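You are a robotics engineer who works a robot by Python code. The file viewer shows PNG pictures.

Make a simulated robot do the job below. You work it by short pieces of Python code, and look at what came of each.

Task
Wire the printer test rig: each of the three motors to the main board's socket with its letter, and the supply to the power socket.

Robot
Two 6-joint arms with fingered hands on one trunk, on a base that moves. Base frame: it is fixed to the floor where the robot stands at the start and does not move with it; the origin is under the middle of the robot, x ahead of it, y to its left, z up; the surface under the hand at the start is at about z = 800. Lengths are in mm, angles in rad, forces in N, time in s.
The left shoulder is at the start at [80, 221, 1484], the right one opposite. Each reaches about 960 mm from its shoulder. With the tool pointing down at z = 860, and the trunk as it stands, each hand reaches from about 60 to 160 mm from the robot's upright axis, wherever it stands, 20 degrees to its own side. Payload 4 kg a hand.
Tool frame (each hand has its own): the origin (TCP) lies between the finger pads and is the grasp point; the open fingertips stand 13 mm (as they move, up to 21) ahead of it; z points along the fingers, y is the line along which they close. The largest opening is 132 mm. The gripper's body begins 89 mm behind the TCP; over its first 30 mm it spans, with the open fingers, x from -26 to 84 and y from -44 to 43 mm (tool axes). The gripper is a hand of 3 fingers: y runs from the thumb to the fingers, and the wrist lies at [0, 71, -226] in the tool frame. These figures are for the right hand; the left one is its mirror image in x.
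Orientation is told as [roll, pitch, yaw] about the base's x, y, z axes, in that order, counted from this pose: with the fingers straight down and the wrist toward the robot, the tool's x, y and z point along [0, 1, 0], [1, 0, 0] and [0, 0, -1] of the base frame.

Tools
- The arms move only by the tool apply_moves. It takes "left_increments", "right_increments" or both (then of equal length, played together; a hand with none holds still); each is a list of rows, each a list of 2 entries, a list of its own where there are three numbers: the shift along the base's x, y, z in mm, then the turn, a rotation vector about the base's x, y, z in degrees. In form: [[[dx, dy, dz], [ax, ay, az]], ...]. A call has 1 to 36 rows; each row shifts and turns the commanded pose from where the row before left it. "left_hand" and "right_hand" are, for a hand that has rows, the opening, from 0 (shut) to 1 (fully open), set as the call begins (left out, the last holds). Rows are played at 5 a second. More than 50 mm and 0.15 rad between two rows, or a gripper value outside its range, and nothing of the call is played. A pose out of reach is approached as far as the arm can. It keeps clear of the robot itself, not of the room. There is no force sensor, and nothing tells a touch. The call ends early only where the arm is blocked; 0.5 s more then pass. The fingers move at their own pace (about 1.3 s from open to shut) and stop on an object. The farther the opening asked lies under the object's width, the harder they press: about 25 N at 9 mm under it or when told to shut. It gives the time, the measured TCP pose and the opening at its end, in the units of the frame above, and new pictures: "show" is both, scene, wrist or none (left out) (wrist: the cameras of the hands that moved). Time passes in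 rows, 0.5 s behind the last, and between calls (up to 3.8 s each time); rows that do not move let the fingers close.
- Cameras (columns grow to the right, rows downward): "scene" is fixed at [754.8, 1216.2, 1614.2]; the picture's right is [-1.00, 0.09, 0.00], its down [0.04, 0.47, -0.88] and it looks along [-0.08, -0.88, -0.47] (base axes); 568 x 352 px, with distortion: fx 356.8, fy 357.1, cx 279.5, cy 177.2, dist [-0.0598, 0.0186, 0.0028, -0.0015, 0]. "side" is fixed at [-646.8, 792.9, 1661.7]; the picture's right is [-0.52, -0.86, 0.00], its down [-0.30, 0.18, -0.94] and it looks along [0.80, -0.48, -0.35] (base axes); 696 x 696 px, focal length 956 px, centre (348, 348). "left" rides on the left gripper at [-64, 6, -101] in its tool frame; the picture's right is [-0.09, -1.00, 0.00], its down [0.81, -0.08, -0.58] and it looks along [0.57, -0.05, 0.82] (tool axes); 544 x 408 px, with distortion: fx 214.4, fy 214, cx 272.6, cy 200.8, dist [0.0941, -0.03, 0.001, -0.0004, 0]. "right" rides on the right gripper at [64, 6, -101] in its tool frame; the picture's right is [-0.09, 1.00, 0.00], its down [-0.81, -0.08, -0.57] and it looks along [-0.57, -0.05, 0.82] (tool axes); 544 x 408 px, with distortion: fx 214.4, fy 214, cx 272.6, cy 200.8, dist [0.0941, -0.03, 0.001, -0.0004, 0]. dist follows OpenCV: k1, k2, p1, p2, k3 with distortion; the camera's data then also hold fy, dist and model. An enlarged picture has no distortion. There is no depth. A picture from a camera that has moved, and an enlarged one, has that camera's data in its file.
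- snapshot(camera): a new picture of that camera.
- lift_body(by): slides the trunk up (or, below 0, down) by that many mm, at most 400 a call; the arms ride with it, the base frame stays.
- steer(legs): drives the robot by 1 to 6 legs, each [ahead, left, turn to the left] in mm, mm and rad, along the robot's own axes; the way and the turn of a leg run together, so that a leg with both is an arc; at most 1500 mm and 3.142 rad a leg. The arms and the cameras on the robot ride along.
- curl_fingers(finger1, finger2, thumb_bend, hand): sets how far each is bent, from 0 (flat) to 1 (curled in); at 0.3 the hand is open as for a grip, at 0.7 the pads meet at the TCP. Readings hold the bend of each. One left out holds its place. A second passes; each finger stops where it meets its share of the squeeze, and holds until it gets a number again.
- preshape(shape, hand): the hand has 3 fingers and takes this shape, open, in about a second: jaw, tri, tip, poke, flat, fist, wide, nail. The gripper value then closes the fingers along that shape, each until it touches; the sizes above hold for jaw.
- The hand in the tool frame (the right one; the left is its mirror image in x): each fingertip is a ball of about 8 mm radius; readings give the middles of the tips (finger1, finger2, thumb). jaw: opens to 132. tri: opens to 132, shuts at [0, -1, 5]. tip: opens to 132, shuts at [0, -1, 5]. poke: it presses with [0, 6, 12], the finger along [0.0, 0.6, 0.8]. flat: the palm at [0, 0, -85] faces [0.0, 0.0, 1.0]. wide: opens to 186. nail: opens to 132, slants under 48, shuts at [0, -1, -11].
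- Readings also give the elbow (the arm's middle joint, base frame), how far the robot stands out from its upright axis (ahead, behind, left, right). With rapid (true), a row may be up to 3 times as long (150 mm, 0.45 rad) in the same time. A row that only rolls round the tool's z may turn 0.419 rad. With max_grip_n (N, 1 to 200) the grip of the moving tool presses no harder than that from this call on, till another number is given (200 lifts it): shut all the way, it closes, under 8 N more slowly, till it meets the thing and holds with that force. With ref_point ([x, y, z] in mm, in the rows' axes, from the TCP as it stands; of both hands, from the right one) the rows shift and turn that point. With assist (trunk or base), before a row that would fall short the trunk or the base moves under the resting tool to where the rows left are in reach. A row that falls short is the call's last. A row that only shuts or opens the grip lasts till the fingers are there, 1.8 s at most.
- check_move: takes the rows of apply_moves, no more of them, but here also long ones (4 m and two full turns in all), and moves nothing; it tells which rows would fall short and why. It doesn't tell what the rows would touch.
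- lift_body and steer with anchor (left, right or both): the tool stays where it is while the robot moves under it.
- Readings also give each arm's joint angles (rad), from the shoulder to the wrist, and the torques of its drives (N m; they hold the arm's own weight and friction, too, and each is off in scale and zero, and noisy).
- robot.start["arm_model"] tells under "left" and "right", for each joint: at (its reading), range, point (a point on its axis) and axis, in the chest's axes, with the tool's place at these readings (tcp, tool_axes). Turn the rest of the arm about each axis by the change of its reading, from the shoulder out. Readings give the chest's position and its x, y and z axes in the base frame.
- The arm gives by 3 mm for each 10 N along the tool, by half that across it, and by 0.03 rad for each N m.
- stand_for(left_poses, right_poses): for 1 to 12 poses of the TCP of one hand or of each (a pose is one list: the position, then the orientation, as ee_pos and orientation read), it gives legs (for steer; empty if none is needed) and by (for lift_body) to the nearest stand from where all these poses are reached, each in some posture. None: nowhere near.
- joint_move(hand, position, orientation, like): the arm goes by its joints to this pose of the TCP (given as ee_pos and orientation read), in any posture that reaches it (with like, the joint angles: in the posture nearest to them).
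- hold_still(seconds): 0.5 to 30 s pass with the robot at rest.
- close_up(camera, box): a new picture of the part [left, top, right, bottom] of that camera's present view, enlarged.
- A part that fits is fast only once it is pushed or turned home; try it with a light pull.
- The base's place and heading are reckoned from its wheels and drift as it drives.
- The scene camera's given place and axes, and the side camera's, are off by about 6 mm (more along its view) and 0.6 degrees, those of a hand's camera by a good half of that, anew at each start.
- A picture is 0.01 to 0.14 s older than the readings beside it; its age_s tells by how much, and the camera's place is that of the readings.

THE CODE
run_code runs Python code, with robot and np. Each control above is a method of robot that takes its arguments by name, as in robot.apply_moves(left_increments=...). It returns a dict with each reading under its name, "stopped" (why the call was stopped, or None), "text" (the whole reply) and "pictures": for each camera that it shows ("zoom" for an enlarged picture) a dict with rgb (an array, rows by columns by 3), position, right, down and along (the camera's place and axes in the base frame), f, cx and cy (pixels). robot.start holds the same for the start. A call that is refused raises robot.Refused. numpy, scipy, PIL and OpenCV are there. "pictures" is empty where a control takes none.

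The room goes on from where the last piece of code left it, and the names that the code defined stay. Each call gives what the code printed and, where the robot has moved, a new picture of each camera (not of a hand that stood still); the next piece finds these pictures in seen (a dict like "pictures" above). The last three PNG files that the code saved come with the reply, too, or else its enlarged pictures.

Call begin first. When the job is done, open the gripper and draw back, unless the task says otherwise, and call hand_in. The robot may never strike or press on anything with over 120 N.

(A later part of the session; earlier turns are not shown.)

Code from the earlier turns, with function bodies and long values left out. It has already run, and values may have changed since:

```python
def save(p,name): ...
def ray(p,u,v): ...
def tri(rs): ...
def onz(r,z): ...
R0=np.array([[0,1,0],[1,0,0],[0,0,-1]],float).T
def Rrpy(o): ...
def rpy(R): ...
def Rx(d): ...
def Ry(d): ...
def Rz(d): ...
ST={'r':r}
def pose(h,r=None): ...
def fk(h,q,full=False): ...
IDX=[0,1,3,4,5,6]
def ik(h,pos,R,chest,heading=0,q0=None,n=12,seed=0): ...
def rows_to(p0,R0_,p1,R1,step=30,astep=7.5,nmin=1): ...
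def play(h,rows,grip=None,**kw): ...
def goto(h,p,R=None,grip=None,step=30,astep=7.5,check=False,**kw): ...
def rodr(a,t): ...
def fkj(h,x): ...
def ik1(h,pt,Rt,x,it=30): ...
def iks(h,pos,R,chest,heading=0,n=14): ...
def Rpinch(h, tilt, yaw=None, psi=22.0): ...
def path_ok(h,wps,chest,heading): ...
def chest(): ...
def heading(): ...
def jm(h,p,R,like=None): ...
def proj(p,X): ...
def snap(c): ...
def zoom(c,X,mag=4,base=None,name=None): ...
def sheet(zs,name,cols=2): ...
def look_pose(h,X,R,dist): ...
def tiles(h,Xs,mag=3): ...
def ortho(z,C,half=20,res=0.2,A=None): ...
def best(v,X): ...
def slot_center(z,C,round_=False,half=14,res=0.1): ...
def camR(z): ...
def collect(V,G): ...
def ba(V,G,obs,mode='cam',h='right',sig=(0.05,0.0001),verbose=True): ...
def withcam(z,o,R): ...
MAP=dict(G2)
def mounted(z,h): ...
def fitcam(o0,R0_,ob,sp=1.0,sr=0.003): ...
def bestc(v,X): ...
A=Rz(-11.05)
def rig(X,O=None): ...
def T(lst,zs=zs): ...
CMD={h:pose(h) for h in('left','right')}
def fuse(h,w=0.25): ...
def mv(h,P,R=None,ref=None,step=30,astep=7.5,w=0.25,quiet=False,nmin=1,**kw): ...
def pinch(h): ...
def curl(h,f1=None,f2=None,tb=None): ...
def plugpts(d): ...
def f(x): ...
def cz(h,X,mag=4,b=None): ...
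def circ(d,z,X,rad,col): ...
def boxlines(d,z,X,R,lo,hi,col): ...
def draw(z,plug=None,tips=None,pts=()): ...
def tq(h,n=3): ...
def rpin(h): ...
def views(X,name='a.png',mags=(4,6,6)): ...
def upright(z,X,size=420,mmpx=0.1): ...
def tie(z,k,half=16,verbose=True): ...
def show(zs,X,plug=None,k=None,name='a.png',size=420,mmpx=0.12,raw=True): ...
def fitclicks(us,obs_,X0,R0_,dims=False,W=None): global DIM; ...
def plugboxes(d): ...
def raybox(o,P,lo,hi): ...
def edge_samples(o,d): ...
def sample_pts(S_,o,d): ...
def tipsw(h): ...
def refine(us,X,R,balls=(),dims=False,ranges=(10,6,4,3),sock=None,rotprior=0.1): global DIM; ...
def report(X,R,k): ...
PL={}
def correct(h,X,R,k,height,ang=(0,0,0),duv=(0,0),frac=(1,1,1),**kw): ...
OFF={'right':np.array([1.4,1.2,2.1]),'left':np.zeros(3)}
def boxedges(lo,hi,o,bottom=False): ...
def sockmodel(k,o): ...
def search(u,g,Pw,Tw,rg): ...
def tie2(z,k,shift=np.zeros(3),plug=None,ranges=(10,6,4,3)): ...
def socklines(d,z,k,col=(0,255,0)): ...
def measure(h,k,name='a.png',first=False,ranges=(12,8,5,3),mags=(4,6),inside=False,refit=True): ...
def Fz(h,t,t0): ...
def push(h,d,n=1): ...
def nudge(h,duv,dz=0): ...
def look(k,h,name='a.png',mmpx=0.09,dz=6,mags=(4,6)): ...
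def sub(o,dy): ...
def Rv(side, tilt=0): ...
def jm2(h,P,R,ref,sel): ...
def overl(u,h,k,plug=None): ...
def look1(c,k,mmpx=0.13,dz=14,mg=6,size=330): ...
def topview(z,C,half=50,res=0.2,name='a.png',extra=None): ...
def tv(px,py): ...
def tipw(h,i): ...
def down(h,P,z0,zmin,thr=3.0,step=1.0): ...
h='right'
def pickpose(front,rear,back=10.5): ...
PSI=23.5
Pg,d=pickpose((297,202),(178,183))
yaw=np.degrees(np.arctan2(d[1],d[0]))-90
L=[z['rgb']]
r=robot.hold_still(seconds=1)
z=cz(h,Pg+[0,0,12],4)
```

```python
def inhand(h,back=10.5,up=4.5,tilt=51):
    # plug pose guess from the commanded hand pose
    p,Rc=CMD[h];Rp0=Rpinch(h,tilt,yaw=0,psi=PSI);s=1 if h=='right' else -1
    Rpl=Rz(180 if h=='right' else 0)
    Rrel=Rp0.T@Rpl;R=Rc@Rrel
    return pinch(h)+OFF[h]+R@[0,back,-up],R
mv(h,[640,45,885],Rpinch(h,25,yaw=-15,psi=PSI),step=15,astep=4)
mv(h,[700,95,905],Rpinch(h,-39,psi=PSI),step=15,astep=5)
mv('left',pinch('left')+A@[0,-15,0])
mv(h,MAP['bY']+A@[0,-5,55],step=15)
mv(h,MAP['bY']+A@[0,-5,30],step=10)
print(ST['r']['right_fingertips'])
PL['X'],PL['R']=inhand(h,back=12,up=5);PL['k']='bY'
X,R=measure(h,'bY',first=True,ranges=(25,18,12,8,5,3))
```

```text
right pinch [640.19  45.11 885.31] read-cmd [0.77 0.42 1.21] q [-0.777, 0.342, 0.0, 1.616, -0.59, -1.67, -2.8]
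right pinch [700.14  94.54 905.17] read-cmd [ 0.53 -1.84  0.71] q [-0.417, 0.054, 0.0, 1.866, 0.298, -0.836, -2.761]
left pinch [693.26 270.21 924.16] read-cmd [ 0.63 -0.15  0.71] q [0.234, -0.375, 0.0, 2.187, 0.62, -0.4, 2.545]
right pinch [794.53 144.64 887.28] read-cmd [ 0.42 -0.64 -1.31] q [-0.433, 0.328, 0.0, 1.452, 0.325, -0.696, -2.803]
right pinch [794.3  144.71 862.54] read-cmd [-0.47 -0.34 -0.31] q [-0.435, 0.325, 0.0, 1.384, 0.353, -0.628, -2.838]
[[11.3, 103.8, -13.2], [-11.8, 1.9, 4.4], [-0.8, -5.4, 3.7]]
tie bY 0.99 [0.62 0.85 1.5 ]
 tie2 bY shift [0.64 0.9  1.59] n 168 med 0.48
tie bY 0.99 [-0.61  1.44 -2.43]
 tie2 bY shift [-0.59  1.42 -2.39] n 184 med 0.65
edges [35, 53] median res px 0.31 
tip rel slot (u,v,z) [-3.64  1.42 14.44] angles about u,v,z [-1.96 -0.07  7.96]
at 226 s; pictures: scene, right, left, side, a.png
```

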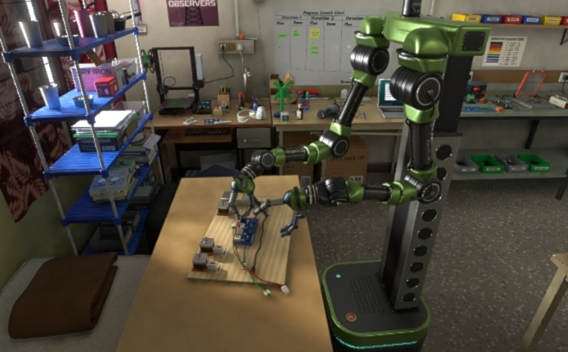

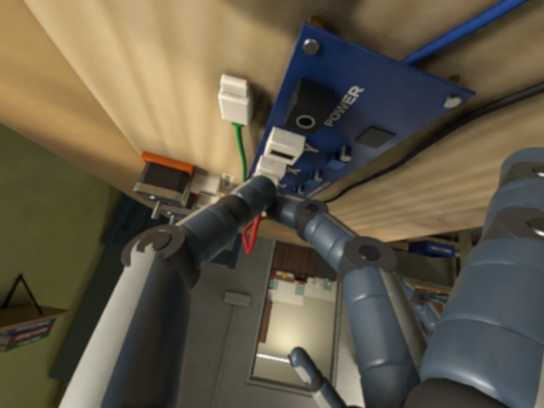

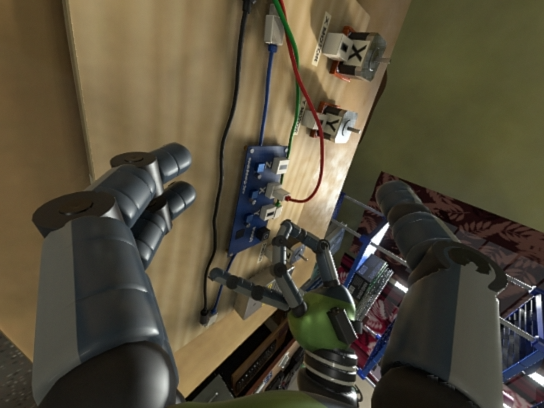

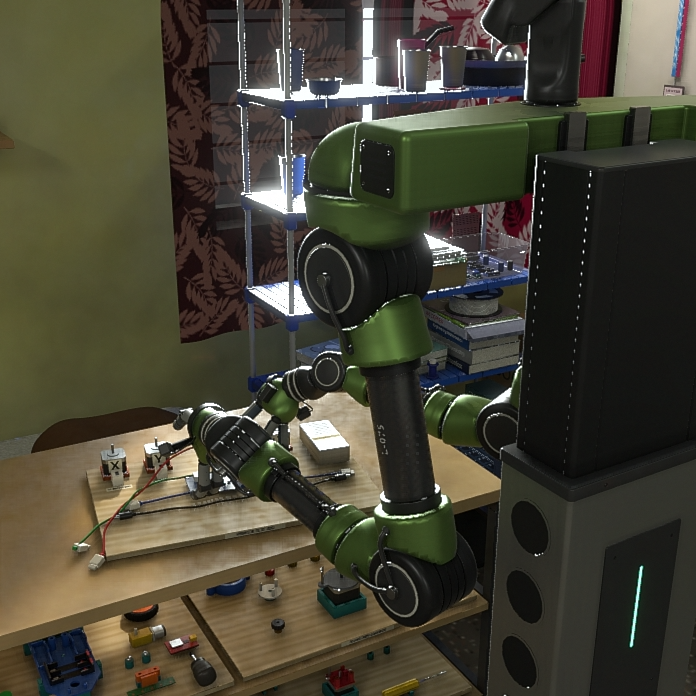

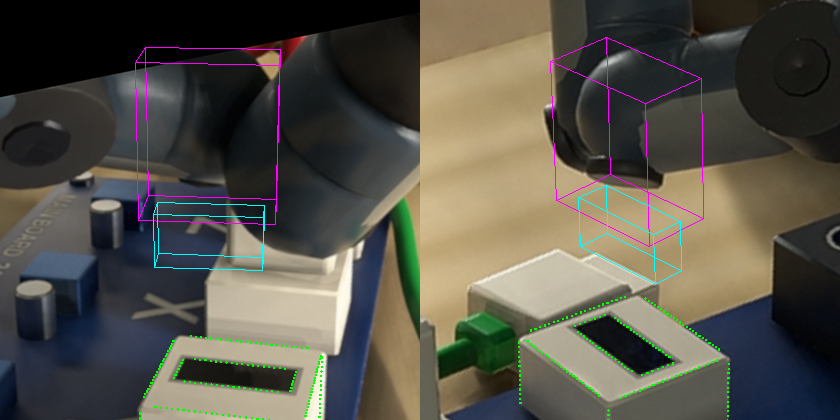

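```python
mv(h,pinch(h)+A@[0,-30,50],step=20)
curl(h,0,0.3,0.3)
mv(h,[760,150,1010],Rz(-11)@Rx(-15)@Rz(180)@R0)
b=snap('right')
zs=[cz(h,[800,200,820],2,b),cz(h,[740,420,810],2.5,b),cz(h,[720,0,820],2.5,b),cz(h,[810,180,820],4,b)]
sheet(zs,'a.png')
```

```text
right pinch [788.61 115.42 912.5 ] read-cmd [ 0.2   0.59 -0.13] q [-0.384, 0.291, 0.0, 1.578, 0.351, -0.794, -2.822]
right tips [[11.3, 103.8, -13.2], [-12.3, 66.1, 7.2], [0.6, -73.6, 4.5]] [0.0, 0.35, 0.3]
right pinch [ 759.78  150.45 1010.2 ] read-cmd [-0.83  1.79  0.81] q [-0.766, 0.831, 0.0, 1.162, -0.696, -1.688, -2.477]
at 231 s; pictures: scene, right, side, a.png
```

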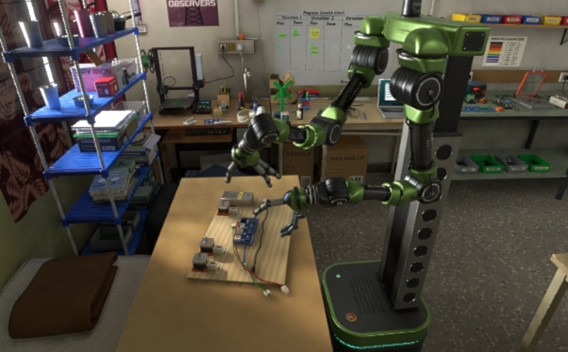

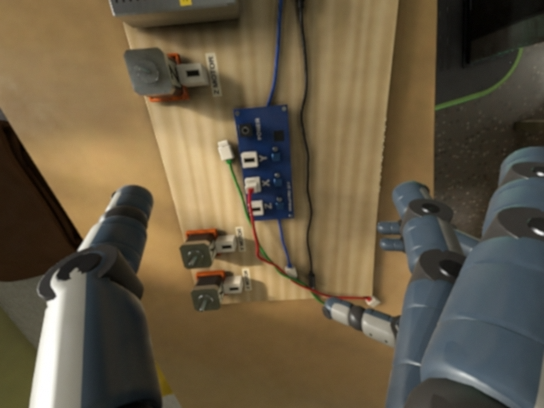

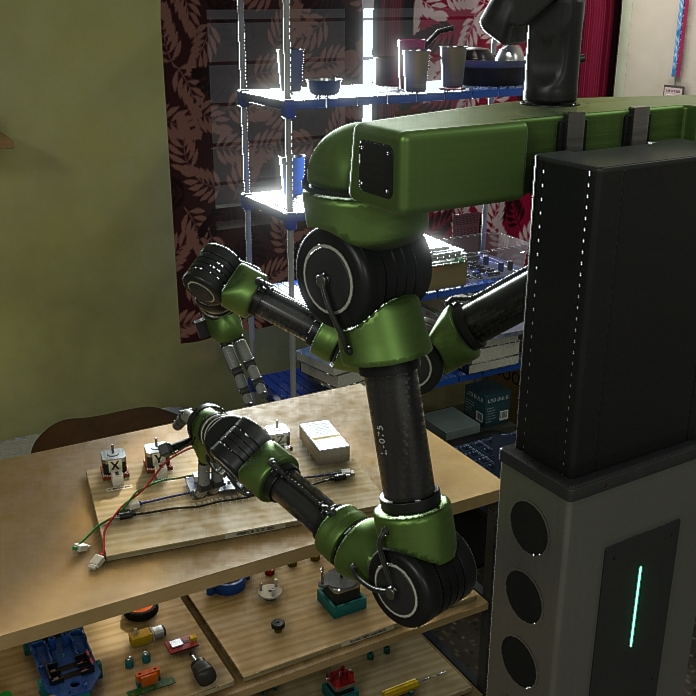

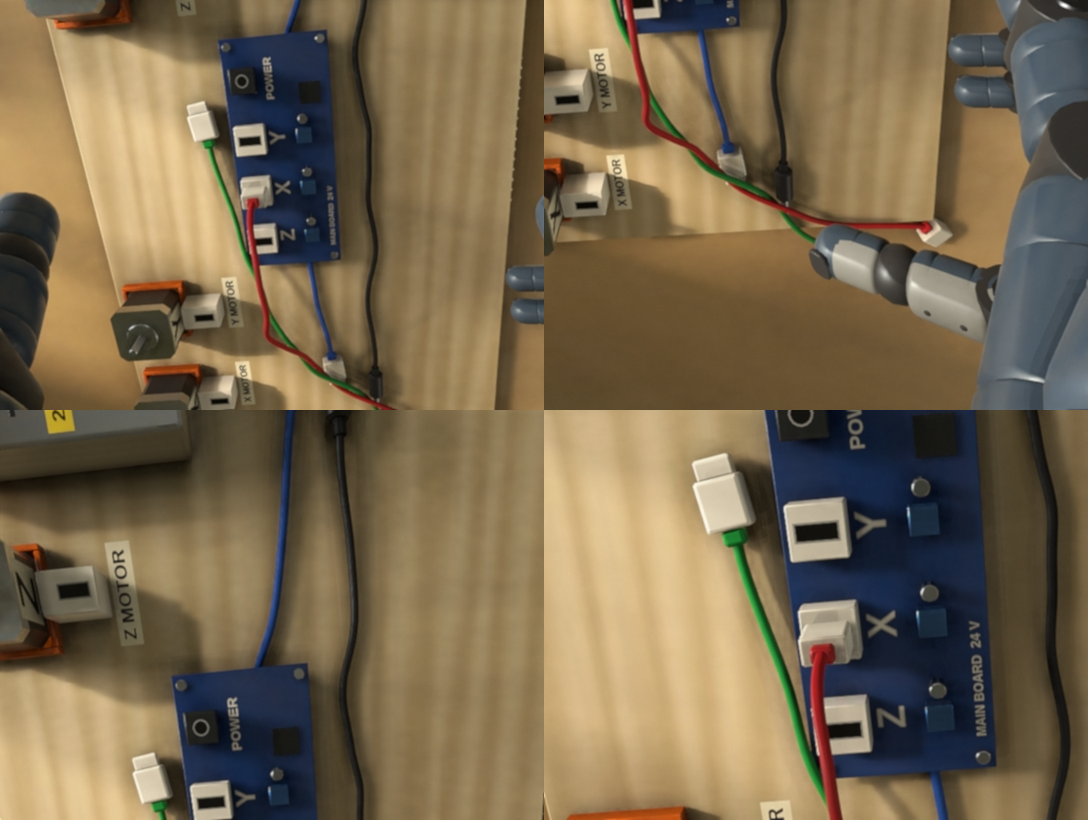

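```python
mv('right',[700,-20,1000],Rz(-11)@Rx(-10)@Rz(170)@R0)
mv('left',[660,300,1000],step=25)
curl('left',0,0.3,0.3)
mv('left',[720,420,960],Rz(-11)@Rx(20)@Rz(180)@R0)
b=snap('left')
zs=[cz('left',[720,455,810],2.5,b),cz('left',[780,350,820],2.2,b)]
sheet(zs,'a.png')
```

```text
right pinch [699.92 -20.42 999.94] read-cmd [-0.32 -1.69 -0.25] q [-0.583, 0.419, 0.0, 1.876, -0.695, -1.841, -2.609]
left pinch [659.89 300.22 999.75] read-cmd [-0.47  0.9  -1.01] q [0.401, -0.387, 0.0, 2.423, 0.667, -0.672, 2.557]
left tips [[-11.6, 95.0, -7.5], [11.4, 73.8, 4.5], [0.2, -74.2, 4.3]] [0.1, 0.3, 0.28]
left pinch [719.63 420.01 959.88] read-cmd [-1.47  0.04 -0.47] q [0.349, 0.223, 0.0, 2.016, 0.11, -1.477, 2.503]
at 237 s; pictures: scene, right, left, side, a.png
```

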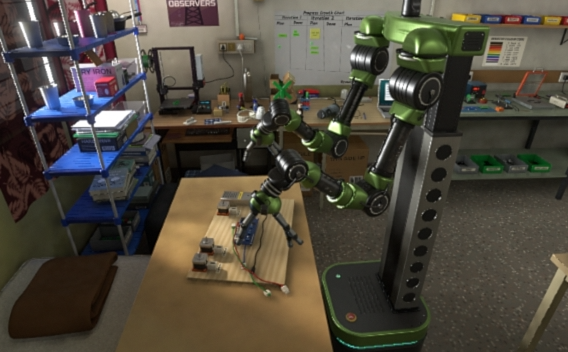

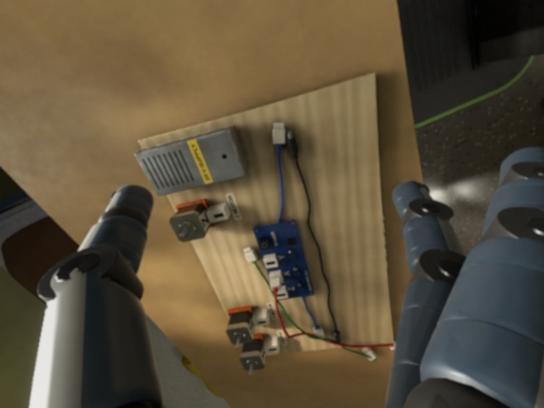

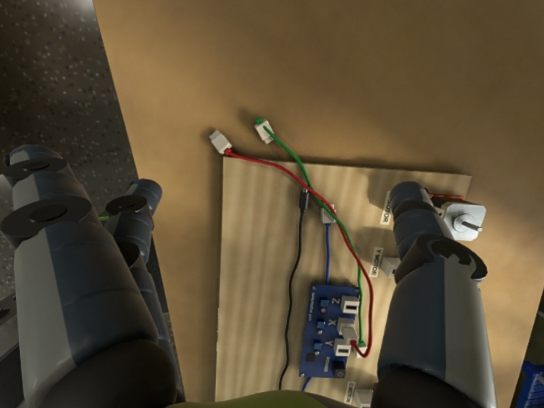

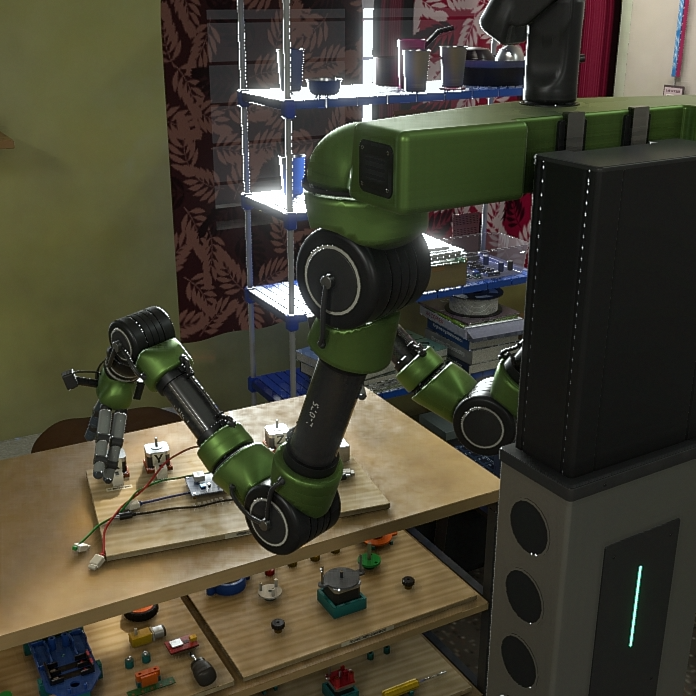

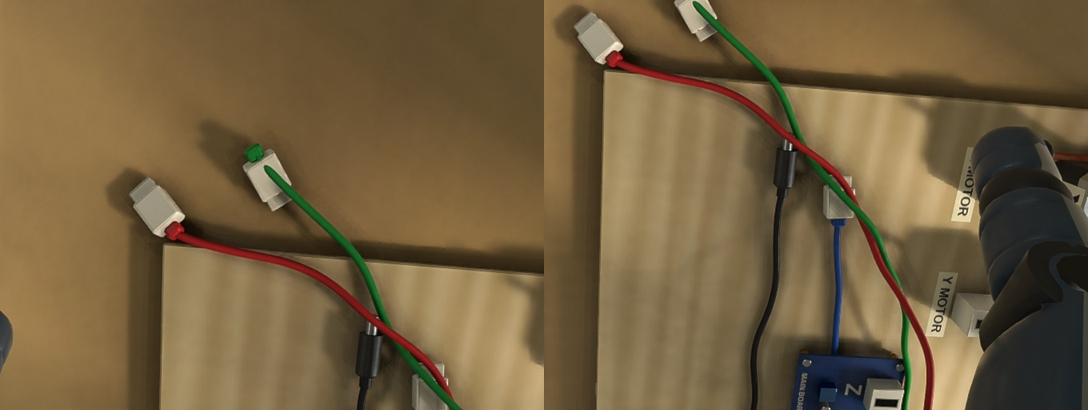

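```python
mv('left',[640,470,1020],step=30)
r=robot.preshape(shape='poke',hand='right');ST['r']=r
r=robot.hold_still(seconds=1.0);ST['r']=r;print(r['right_fingertips'],r['right_bend'])
mv('right',[800,100,930],Rz(-11)@Rx(-5)@Rz(180)@R0)
b=snap('right');z=cz('right',MAP['bY']+A@[25,-5,-10],3,b);z=tie(z,'bY')
sheet([z,topview(z,MAP['bY']+A@[25,0,-10.5],45,0.22,None)],'a.png')
```

```text
left pinch [ 640.03  470.39 1019.66] read-cmd [ 0.12  1.55 -1.37] q [0.557, 0.213, 0.0, 2.246, 0.257, -1.716, 2.396]
[[12.1, 13.1, -21.1], [-12.1, 12.7, -21.8], [0.4, 26.3, -12.5]] [0.75, 0.75, 0.75]
right pinch [800.19 100.24 929.92] read-cmd [ 0.76  0.97 -0.31] q [-0.621, 0.667, 0.0, 1.243, -0.541, -1.449, -2.428]
tie bY 0.38 [2.06 7.81 3.79]
at 243 s; pictures: scene, right, left, side, a.png
```

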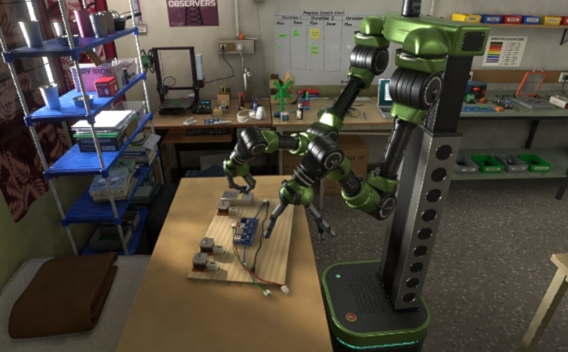

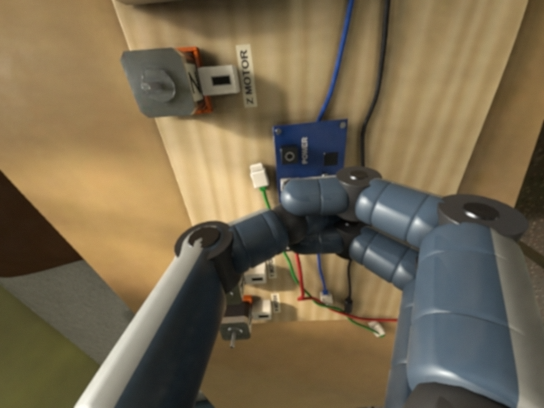

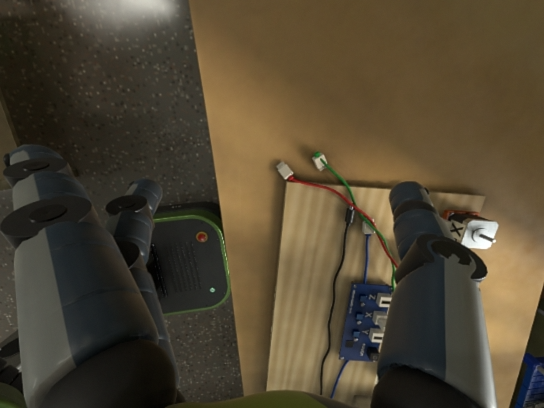

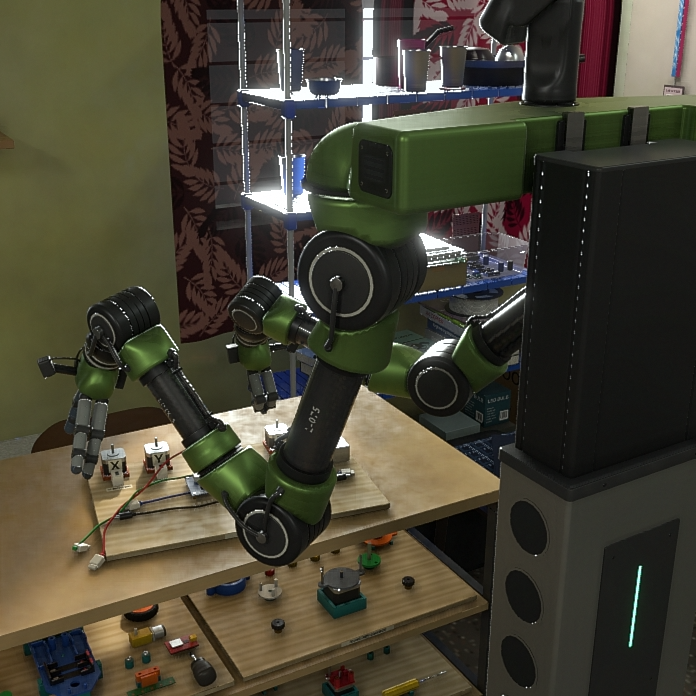

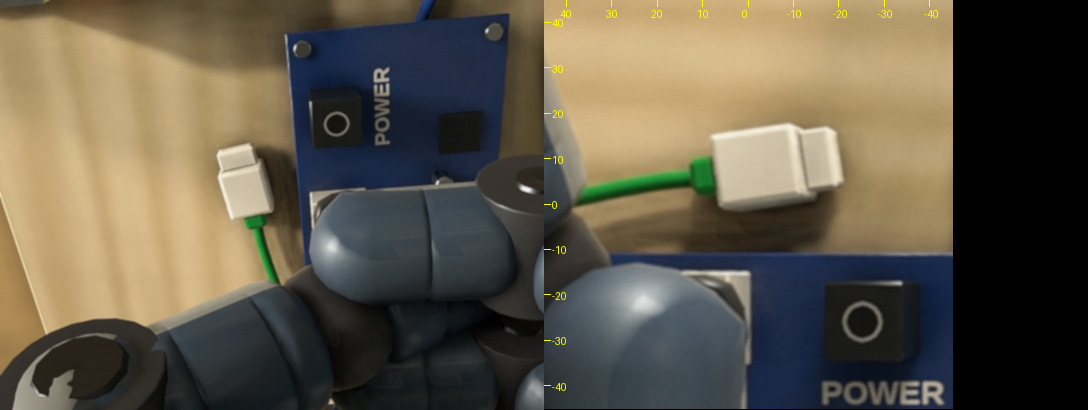

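```python
r=robot.preshape(shape='jaw',hand='right');ST['r']=r
r=robot.hold_still(seconds=1.0)
curl(h,0.95,0.95,0.36);r=robot.hold_still(seconds=1.2);ST['r']=r;print(r['right_fingertips'])
TT=np.array(r['right_fingertips'][2])
Rd=Rz(-11)@Rz(180)@R0
Q=MAP['bY']+A@[20.5,-14,0];Q[2]=850
mv(h,Q+[0,0,40],Rd,ref=TT);mv(h,Q,ref=TT,step=10)
b=snap('right');z=cz('right',[Q[0],Q[1],825],3,b)
sheet([draw(z,None,h,pts=[[Q[0],Q[1],822],MAP['bP']])],'a.png')
```

```text
right tips [[12.0, 8.3, 5.5], [-12.1, 9.5, 6.1], [0.0, -64.6, 3.7]] [0.69, 0.69, 0.36]
[[12.2, -18.9, -19.6], [-12.3, -19.2, -19.1], [0.0, -64.6, 3.7]]
right pinch [750.64 150.49 889.38] read-cmd [0.4  0.94 1.5 ] q [-0.717, 0.571, 0.0, 1.288, -0.539, -1.403, -2.269]
right pinch [750.28 150.07 849.15] read-cmd [-0.99 -0.64  0.73] q [-0.717, 0.555, 0.0, 1.197, -0.55, -1.312, -2.213]
at 251 s; pictures: scene, right, side, a.png
```

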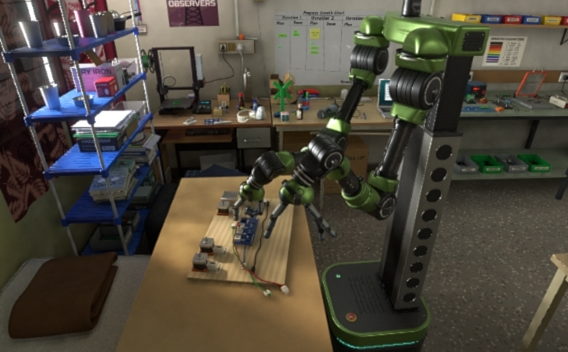

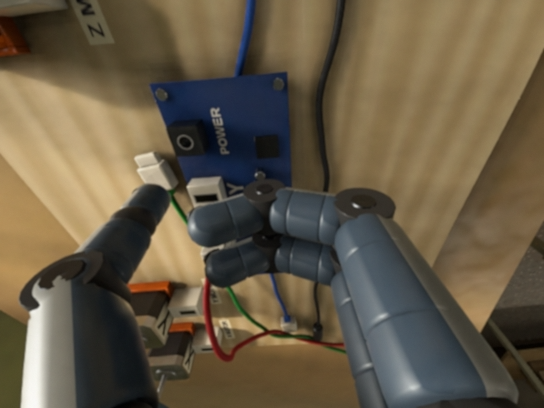

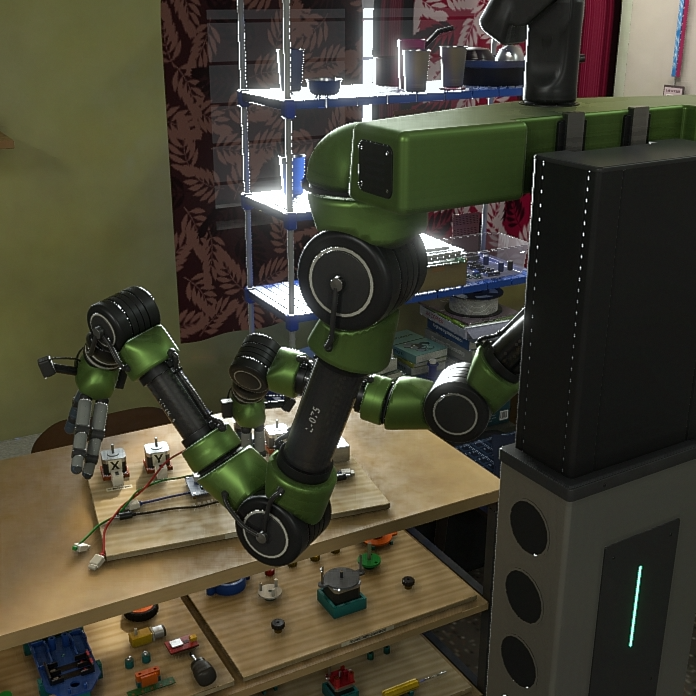

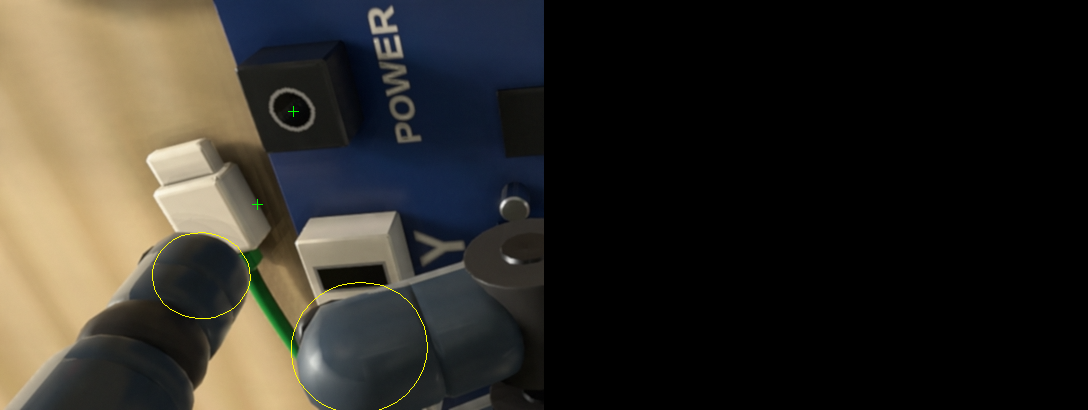

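```python
curl(h,1.0,1.0,None);r=robot.hold_still(seconds=1.0);ST['r']=r;print(r['right_fingertips'])
PL['t0']=tq(h,2)
def at(h,P,ref):
    mv(h,P,ref=ref,w=0,quiet=True,step=6);t=np.array(ST['r'][h+'_joint torques'])[IDX];print(np.round(P,1),'F',A.T@Fz(h,t,PL['t0']))
for du,zz in[(0,832),(0,828.5),(2,826),(4,824.5),(12,824.5),(34,824.5),(32,850)]:
    P=Q+A@[du,0,0];P[2]=zz;at(h,P,TT)
r=robot.preshape(shape='nail',hand='right');ST['r']=r
mv(h,MAP['bY']+A@[55,-35,75],Rd)
b=snap('right');z=cz('right',MAP['bY']+A@[50,-10,-10],2.5,b)
sheet([z,topview(z,MAP['bY']+A@[50,0,-10.5],45,0.22,None)],'a.png')
```

```text
right tips [[12.1, -21.6, -44.0], [-12.2, -21.8, -44.1], [0.0, -64.6, 3.7]] [1.0, 1.0, 0.36]
[[12.1, -21.6, -44.0], [-12.2, -21.8, -44.1], [0.0, -64.6, 3.7]]
[812.8 132.  832. ] F [ 0.71 -0.34 -1.21]
[812.8 132.  828.5] F [-0.3  -0.02  2.63]
[814.8 131.7 826. ] F [-1.89 -0.9   7.66]
[816.7 131.3 824.5] F [ 0.54 -1.13 10.8 ]
[824.6 129.7 824.5] F [2.5  0.26 6.53]
[846.2 125.5 824.5] F [ 0.47 -0.24 -1.27]
[844.2 125.9 850. ] F [ 1.2   0.31 -1.65]
right pinch [842.89 105.16 907.84] read-cmd [1.   1.38 0.89] q [-0.564, 0.731, 0.0, 1.063, -0.476, -1.276, -2.37]
at 263 s; pictures: scene, right, side, a.png
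```

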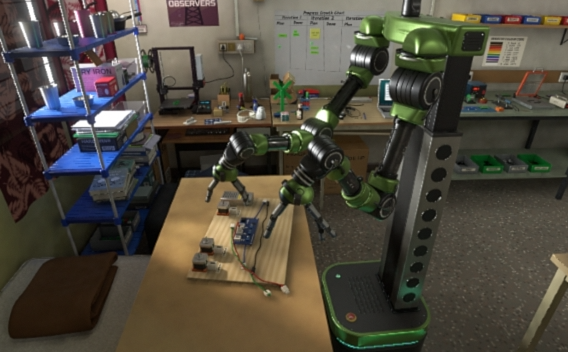

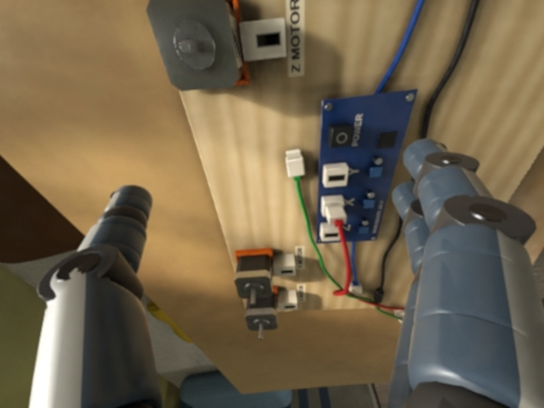

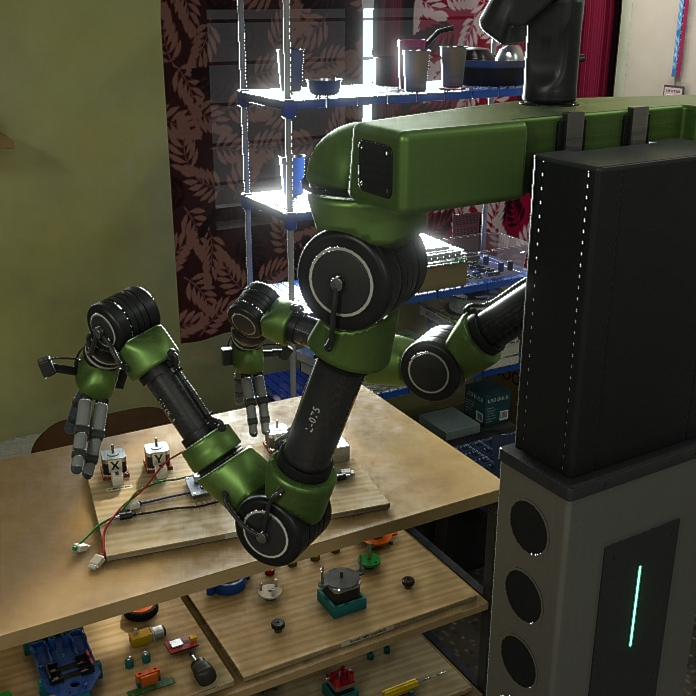

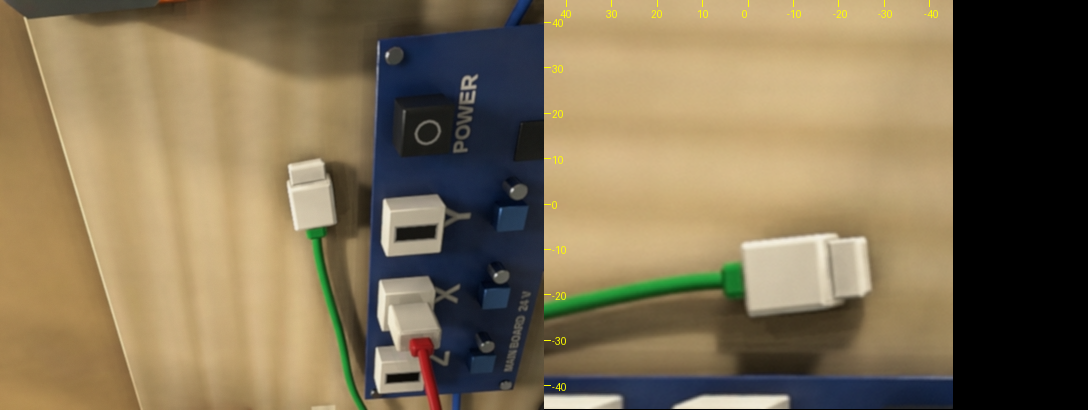

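```python
r=robot.preshape(shape='jaw',hand='right');ST['r']=r
curl(h,1.0,1.0,0.36);r=robot.hold_still(seconds=2.0);ST['r']=r;print(r['right_fingertips'])
Q=MAP['bY']+A@[20,-16,0];Q[2]=850
mv(h,Q+[0,0,40],Rd,ref=TT);mv(h,Q,ref=TT,step=10)
PL['t0']=tq(h,2);L=[]
for du,zz in[(0,829),(1,826),(3,823.5),(8,823),(20,823),(36,823)]:
    P=Q+A@[du,0,0];P[2]=zz;at(h,P,TT);L.append(cz(h,(165,190),4)['rgb'][::2,::2])
sheet(L,'a.png',3)
```

```text
right tips [[11.8, 10.3, 5.3], [-11.7, 8.3, 5.2], [0.0, -65.2, 4.1]] [0.69, 0.7, 0.36]
[[11.9, -23.7, -37.4], [-11.0, -23.1, -35.9], [0.0, -65.2, 4.1]]
right pinch [749.76 148.14 889.4 ] read-cmd [ 0.38 -1.    1.6 ] q [-0.716, 0.565, 0.0, 1.299, -0.538, -1.407, -2.274]
right pinch [749.76 148.12 848.71] read-cmd [ 0.38 -0.97 -0.95] q [-0.716, 0.548, 0.0, 1.208, -0.548, -1.314, -2.217]
[811.9 130.2 829. ] F [1.06 0.45 2.4 ]
[812.9 130.  826. ] F [ 0.34 -0.87  7.6 ]
[814.9 129.6 823.5] F [ 1.27 -1.03 13.51]
[819.8 128.6 823. ] F [ 0.95 -0.01  7.44]
[831.6 126.3 823. ] F [1.75 0.6  7.6 ]
[847.3 123.3 823. ] F [ 0.12 -0.42 -1.07]
at 279 s; pictures: scene, right, side, a.png
```

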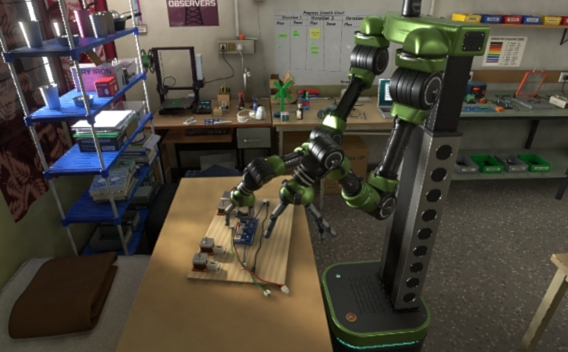

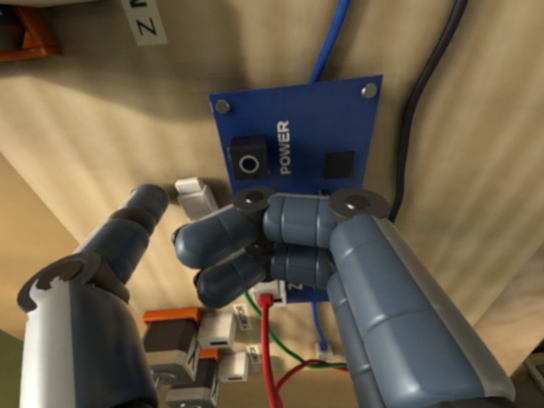

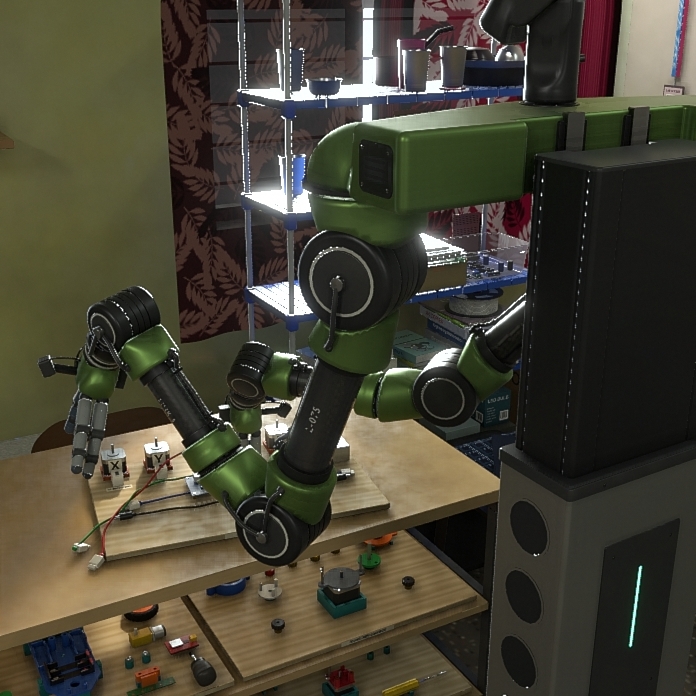

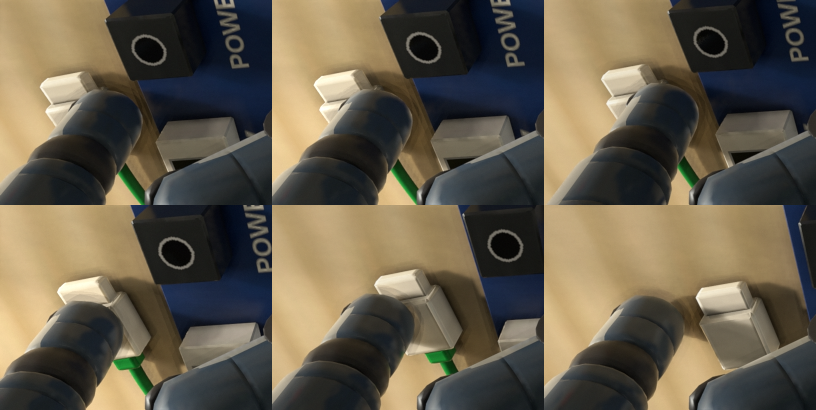

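```python
P=Q+A@[36,0,0];P[2]=880;mv(h,P,ref=TT,step=15)
curl(h,1.0,0.36,0.0);r=robot.hold_still(seconds=2.0);ST['r']=r;print(r['right_fingertips'])
FT=np.array(r['right_fingertips'][1])
Q=MAP['bY']+A@[21.5,-17,0];Q[2]=850
mv(h,Q+[0,0,30],Rd,ref=FT);mv(h,Q,ref=FT,step=10)
b=snap('right');z=cz('right',[Q[0],Q[1],825],2.5,b)
sheet([draw(z,None,h,pts=[[Q[0],Q[1],822],MAP['bP']]),topview(z,MAP['bY']+A@[25,0,-10.5],45,0.22,None)],'a.png')
```

```text
right pinch [785.05 141.18 878.81] read-cmd [ 0.25 -1.06 -0.55] q [-0.667, 0.628, 0.0, 1.155, -0.525, -1.314, -2.272]
right tips [[12.2, -21.6, -44.0], [-11.1, 14.7, -4.8], [0.0, -103.6, -14.4]] [1.0, 0.7, 0.01]
[[12.2, -21.6, -44.0], [-12.1, 64.2, 4.9], [0.0, -103.6, -14.4]]
right pinch [874.74 110.74 879.87] read-cmd [-1.33  0.33 -1.3 ] q [-0.546, 0.855, 0.0, 0.75, -0.503, -1.101, -2.293]
right pinch [875.37 110.67 849.8 ] read-cmd [ 1.17  0.02 -1.47] q [-0.545, 0.883, 0.0, 0.611, -0.536, -1.002, -2.229]
at 287 s; pictures: scene, right, side, a.png
```

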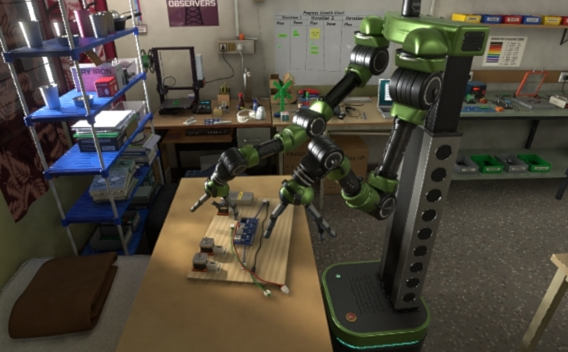

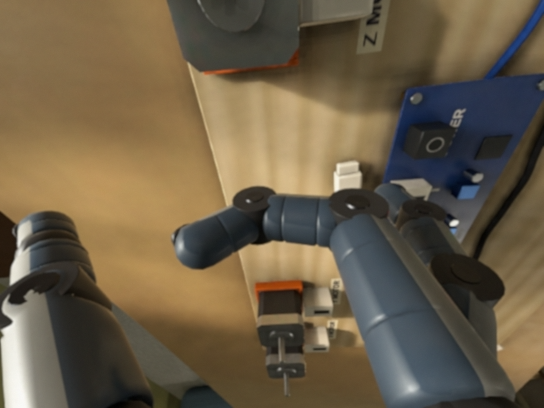

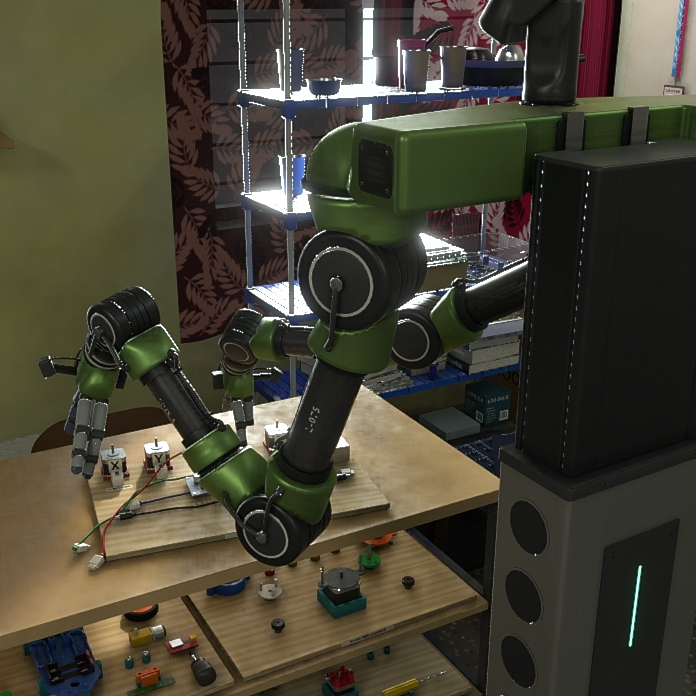

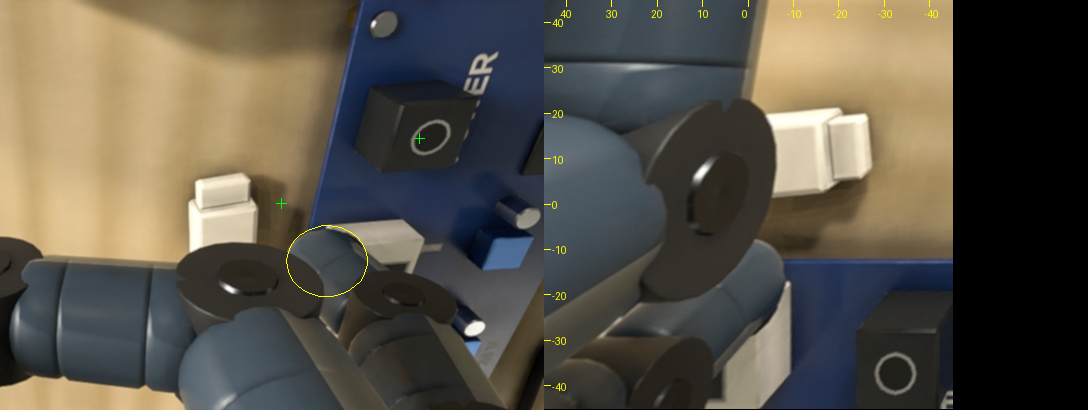

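```python
PL['t0']=tq(h,2)
Q=MAP['bY']+A@[22,-13,0]
for zz in(835,829,826,824.5):
    Q[2]=zz;at(h,Q,FT)
curl(h,None,0.575,None)
mv(h,pinch(h)+A@[-6,0,50],step=10)
r=robot.preshape(shape='nail',hand='right');ST['r']=r
mv(h,MAP['bY']+A@[55,-35,75],Rd)
b=snap('right');z=cz('right',MAP['bY']+A@[60,-10,-10],2.5,b)
sheet([z,topview(z,MAP['bY']+A@[50,0,-10.5],45,0.22,None)],'a.png')
```

```text
[814.5 132.7 835. ] F [-0.39  0.49  0.86]
[814.5 132.7 829. ] F [-1.04 -0.04  1.16]
[814.5 132.7 826. ] F [-1.58 -0.43  1.8 ]
[814.5 132.7 824.5] F [-0.93  0.32  1.15]
right tips [[12.2, -21.6, -44.0], [-11.9, 30.2, 4.8], [0.0, -103.6, -14.4]] [1.0, 0.57, 0.05]
right pinch [870.54 115.61 875.23] read-cmd [ 0.4  -0.16  2.22] q [-0.555, 0.848, 0.0, 0.754, -0.508, -1.103, -2.281]
right pinch [842.47 105.16 907.19] read-cmd [-0.7   1.38 -1.71] q [-0.565, 0.726, 0.0, 1.072, -0.476, -1.279, -2.37]
at 297 s; pictures: scene, right, side, a.png
```

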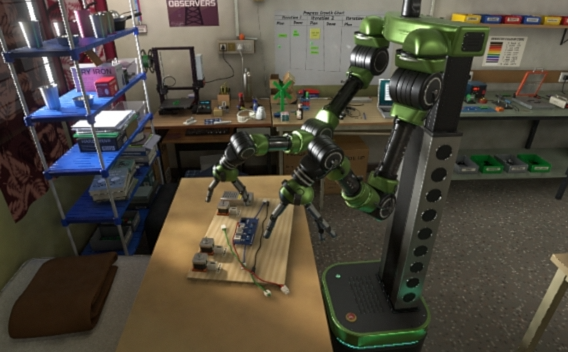

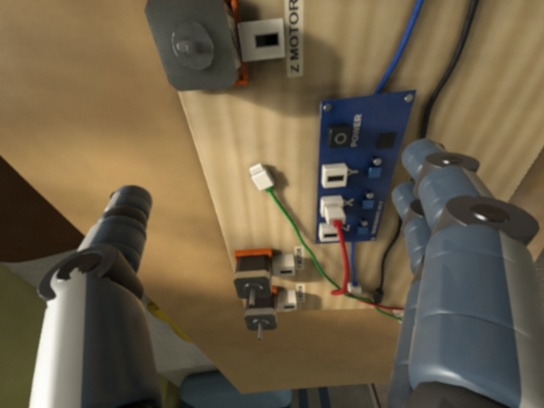

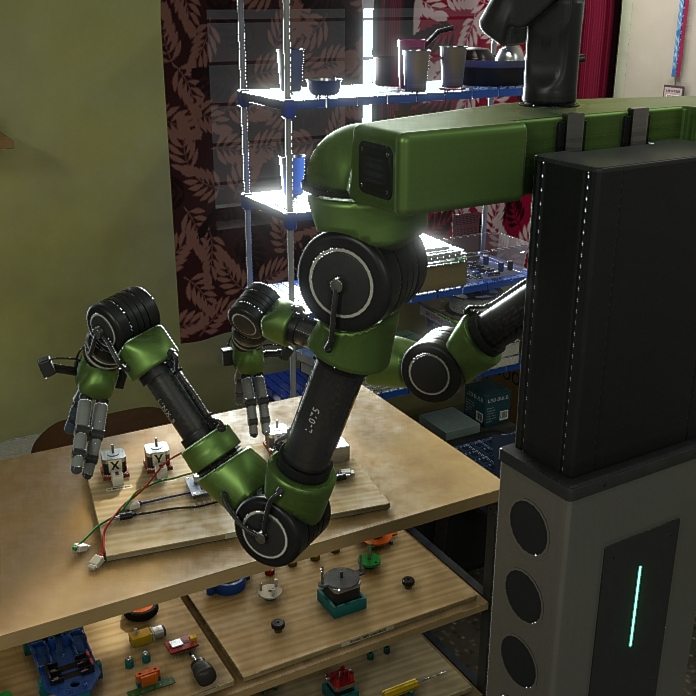

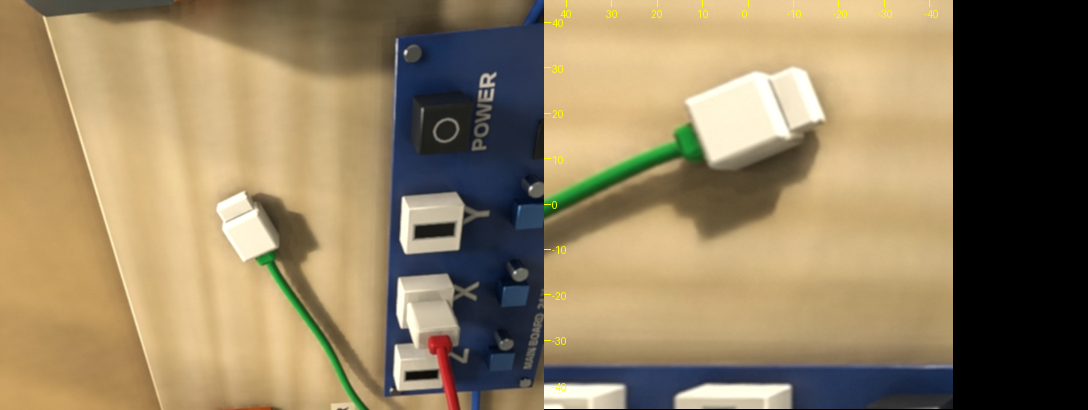

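```python
Pg=tv(194,120);Rn=Rz(12)@Rz(180)@R0
r=play(h,[[[0,0,0],[0,0,0]]],grip=0.21);print(r['right_fingertips'],r['right_opening'])
NT=np.array([0,0,-11.])
mv(h,[Pg[0],Pg[1],845],Rn,ref=NT,step=15)
z=cz(h,Pg,3);L=[draw(z,None,h,pts=[Pg])]
def down2(h,P,ref,z0,zmin,thr=3.0,step=1.0):
    mv(h,[P[0],P[1],z0],ref=ref,w=0,step=8,quiet=True);t0=tq(h,2);zz=z0
    while zz>zmin:
        zz-=step;mv(h,[P[0],P[1],zz],ref=ref,w=0,quiet=True);F=Fz(h,np.array(ST['r'][h+'_joint torques'])[IDX],t0)
        print('z',zz,'F',F)
        if F[2]>thr:break
    return zz
zz=down2(h,Pg,NT,828,818,thr=3.5)
z=cz(h,Pg,3);L.append(draw(z,None,h,pts=[Pg]));sheet(L,'a.png')
```

```text
[[12.1, 20.7, -10.4], [-12.0, 22.6, -10.6], [-0.1, -22.0, -11.7]] 26.9
right pinch [861.78 144.67 829.18] read-cmd [ 0.09  0.26 -0.5 ] q [-0.562, 0.866, 0.0, 0.588, -0.309, -0.812, -2.648]
z 827.0 F [-0.7   0.13  0.75]
z 826.0 F [-0.58 -0.    1.79]
z 825.0 F [0.07 0.65 1.29]
z 824.0 F [0.07 0.27 0.25]
z 823.0 F [-1.55 -0.13  2.36]
z 822.0 F [-0.42  0.65 -0.03]
z 821.0 F [1.37 1.38 1.71]
z 820.0 F [0.75 0.83 4.02]
at 309 s; pictures: scene, right, side, a.png
```

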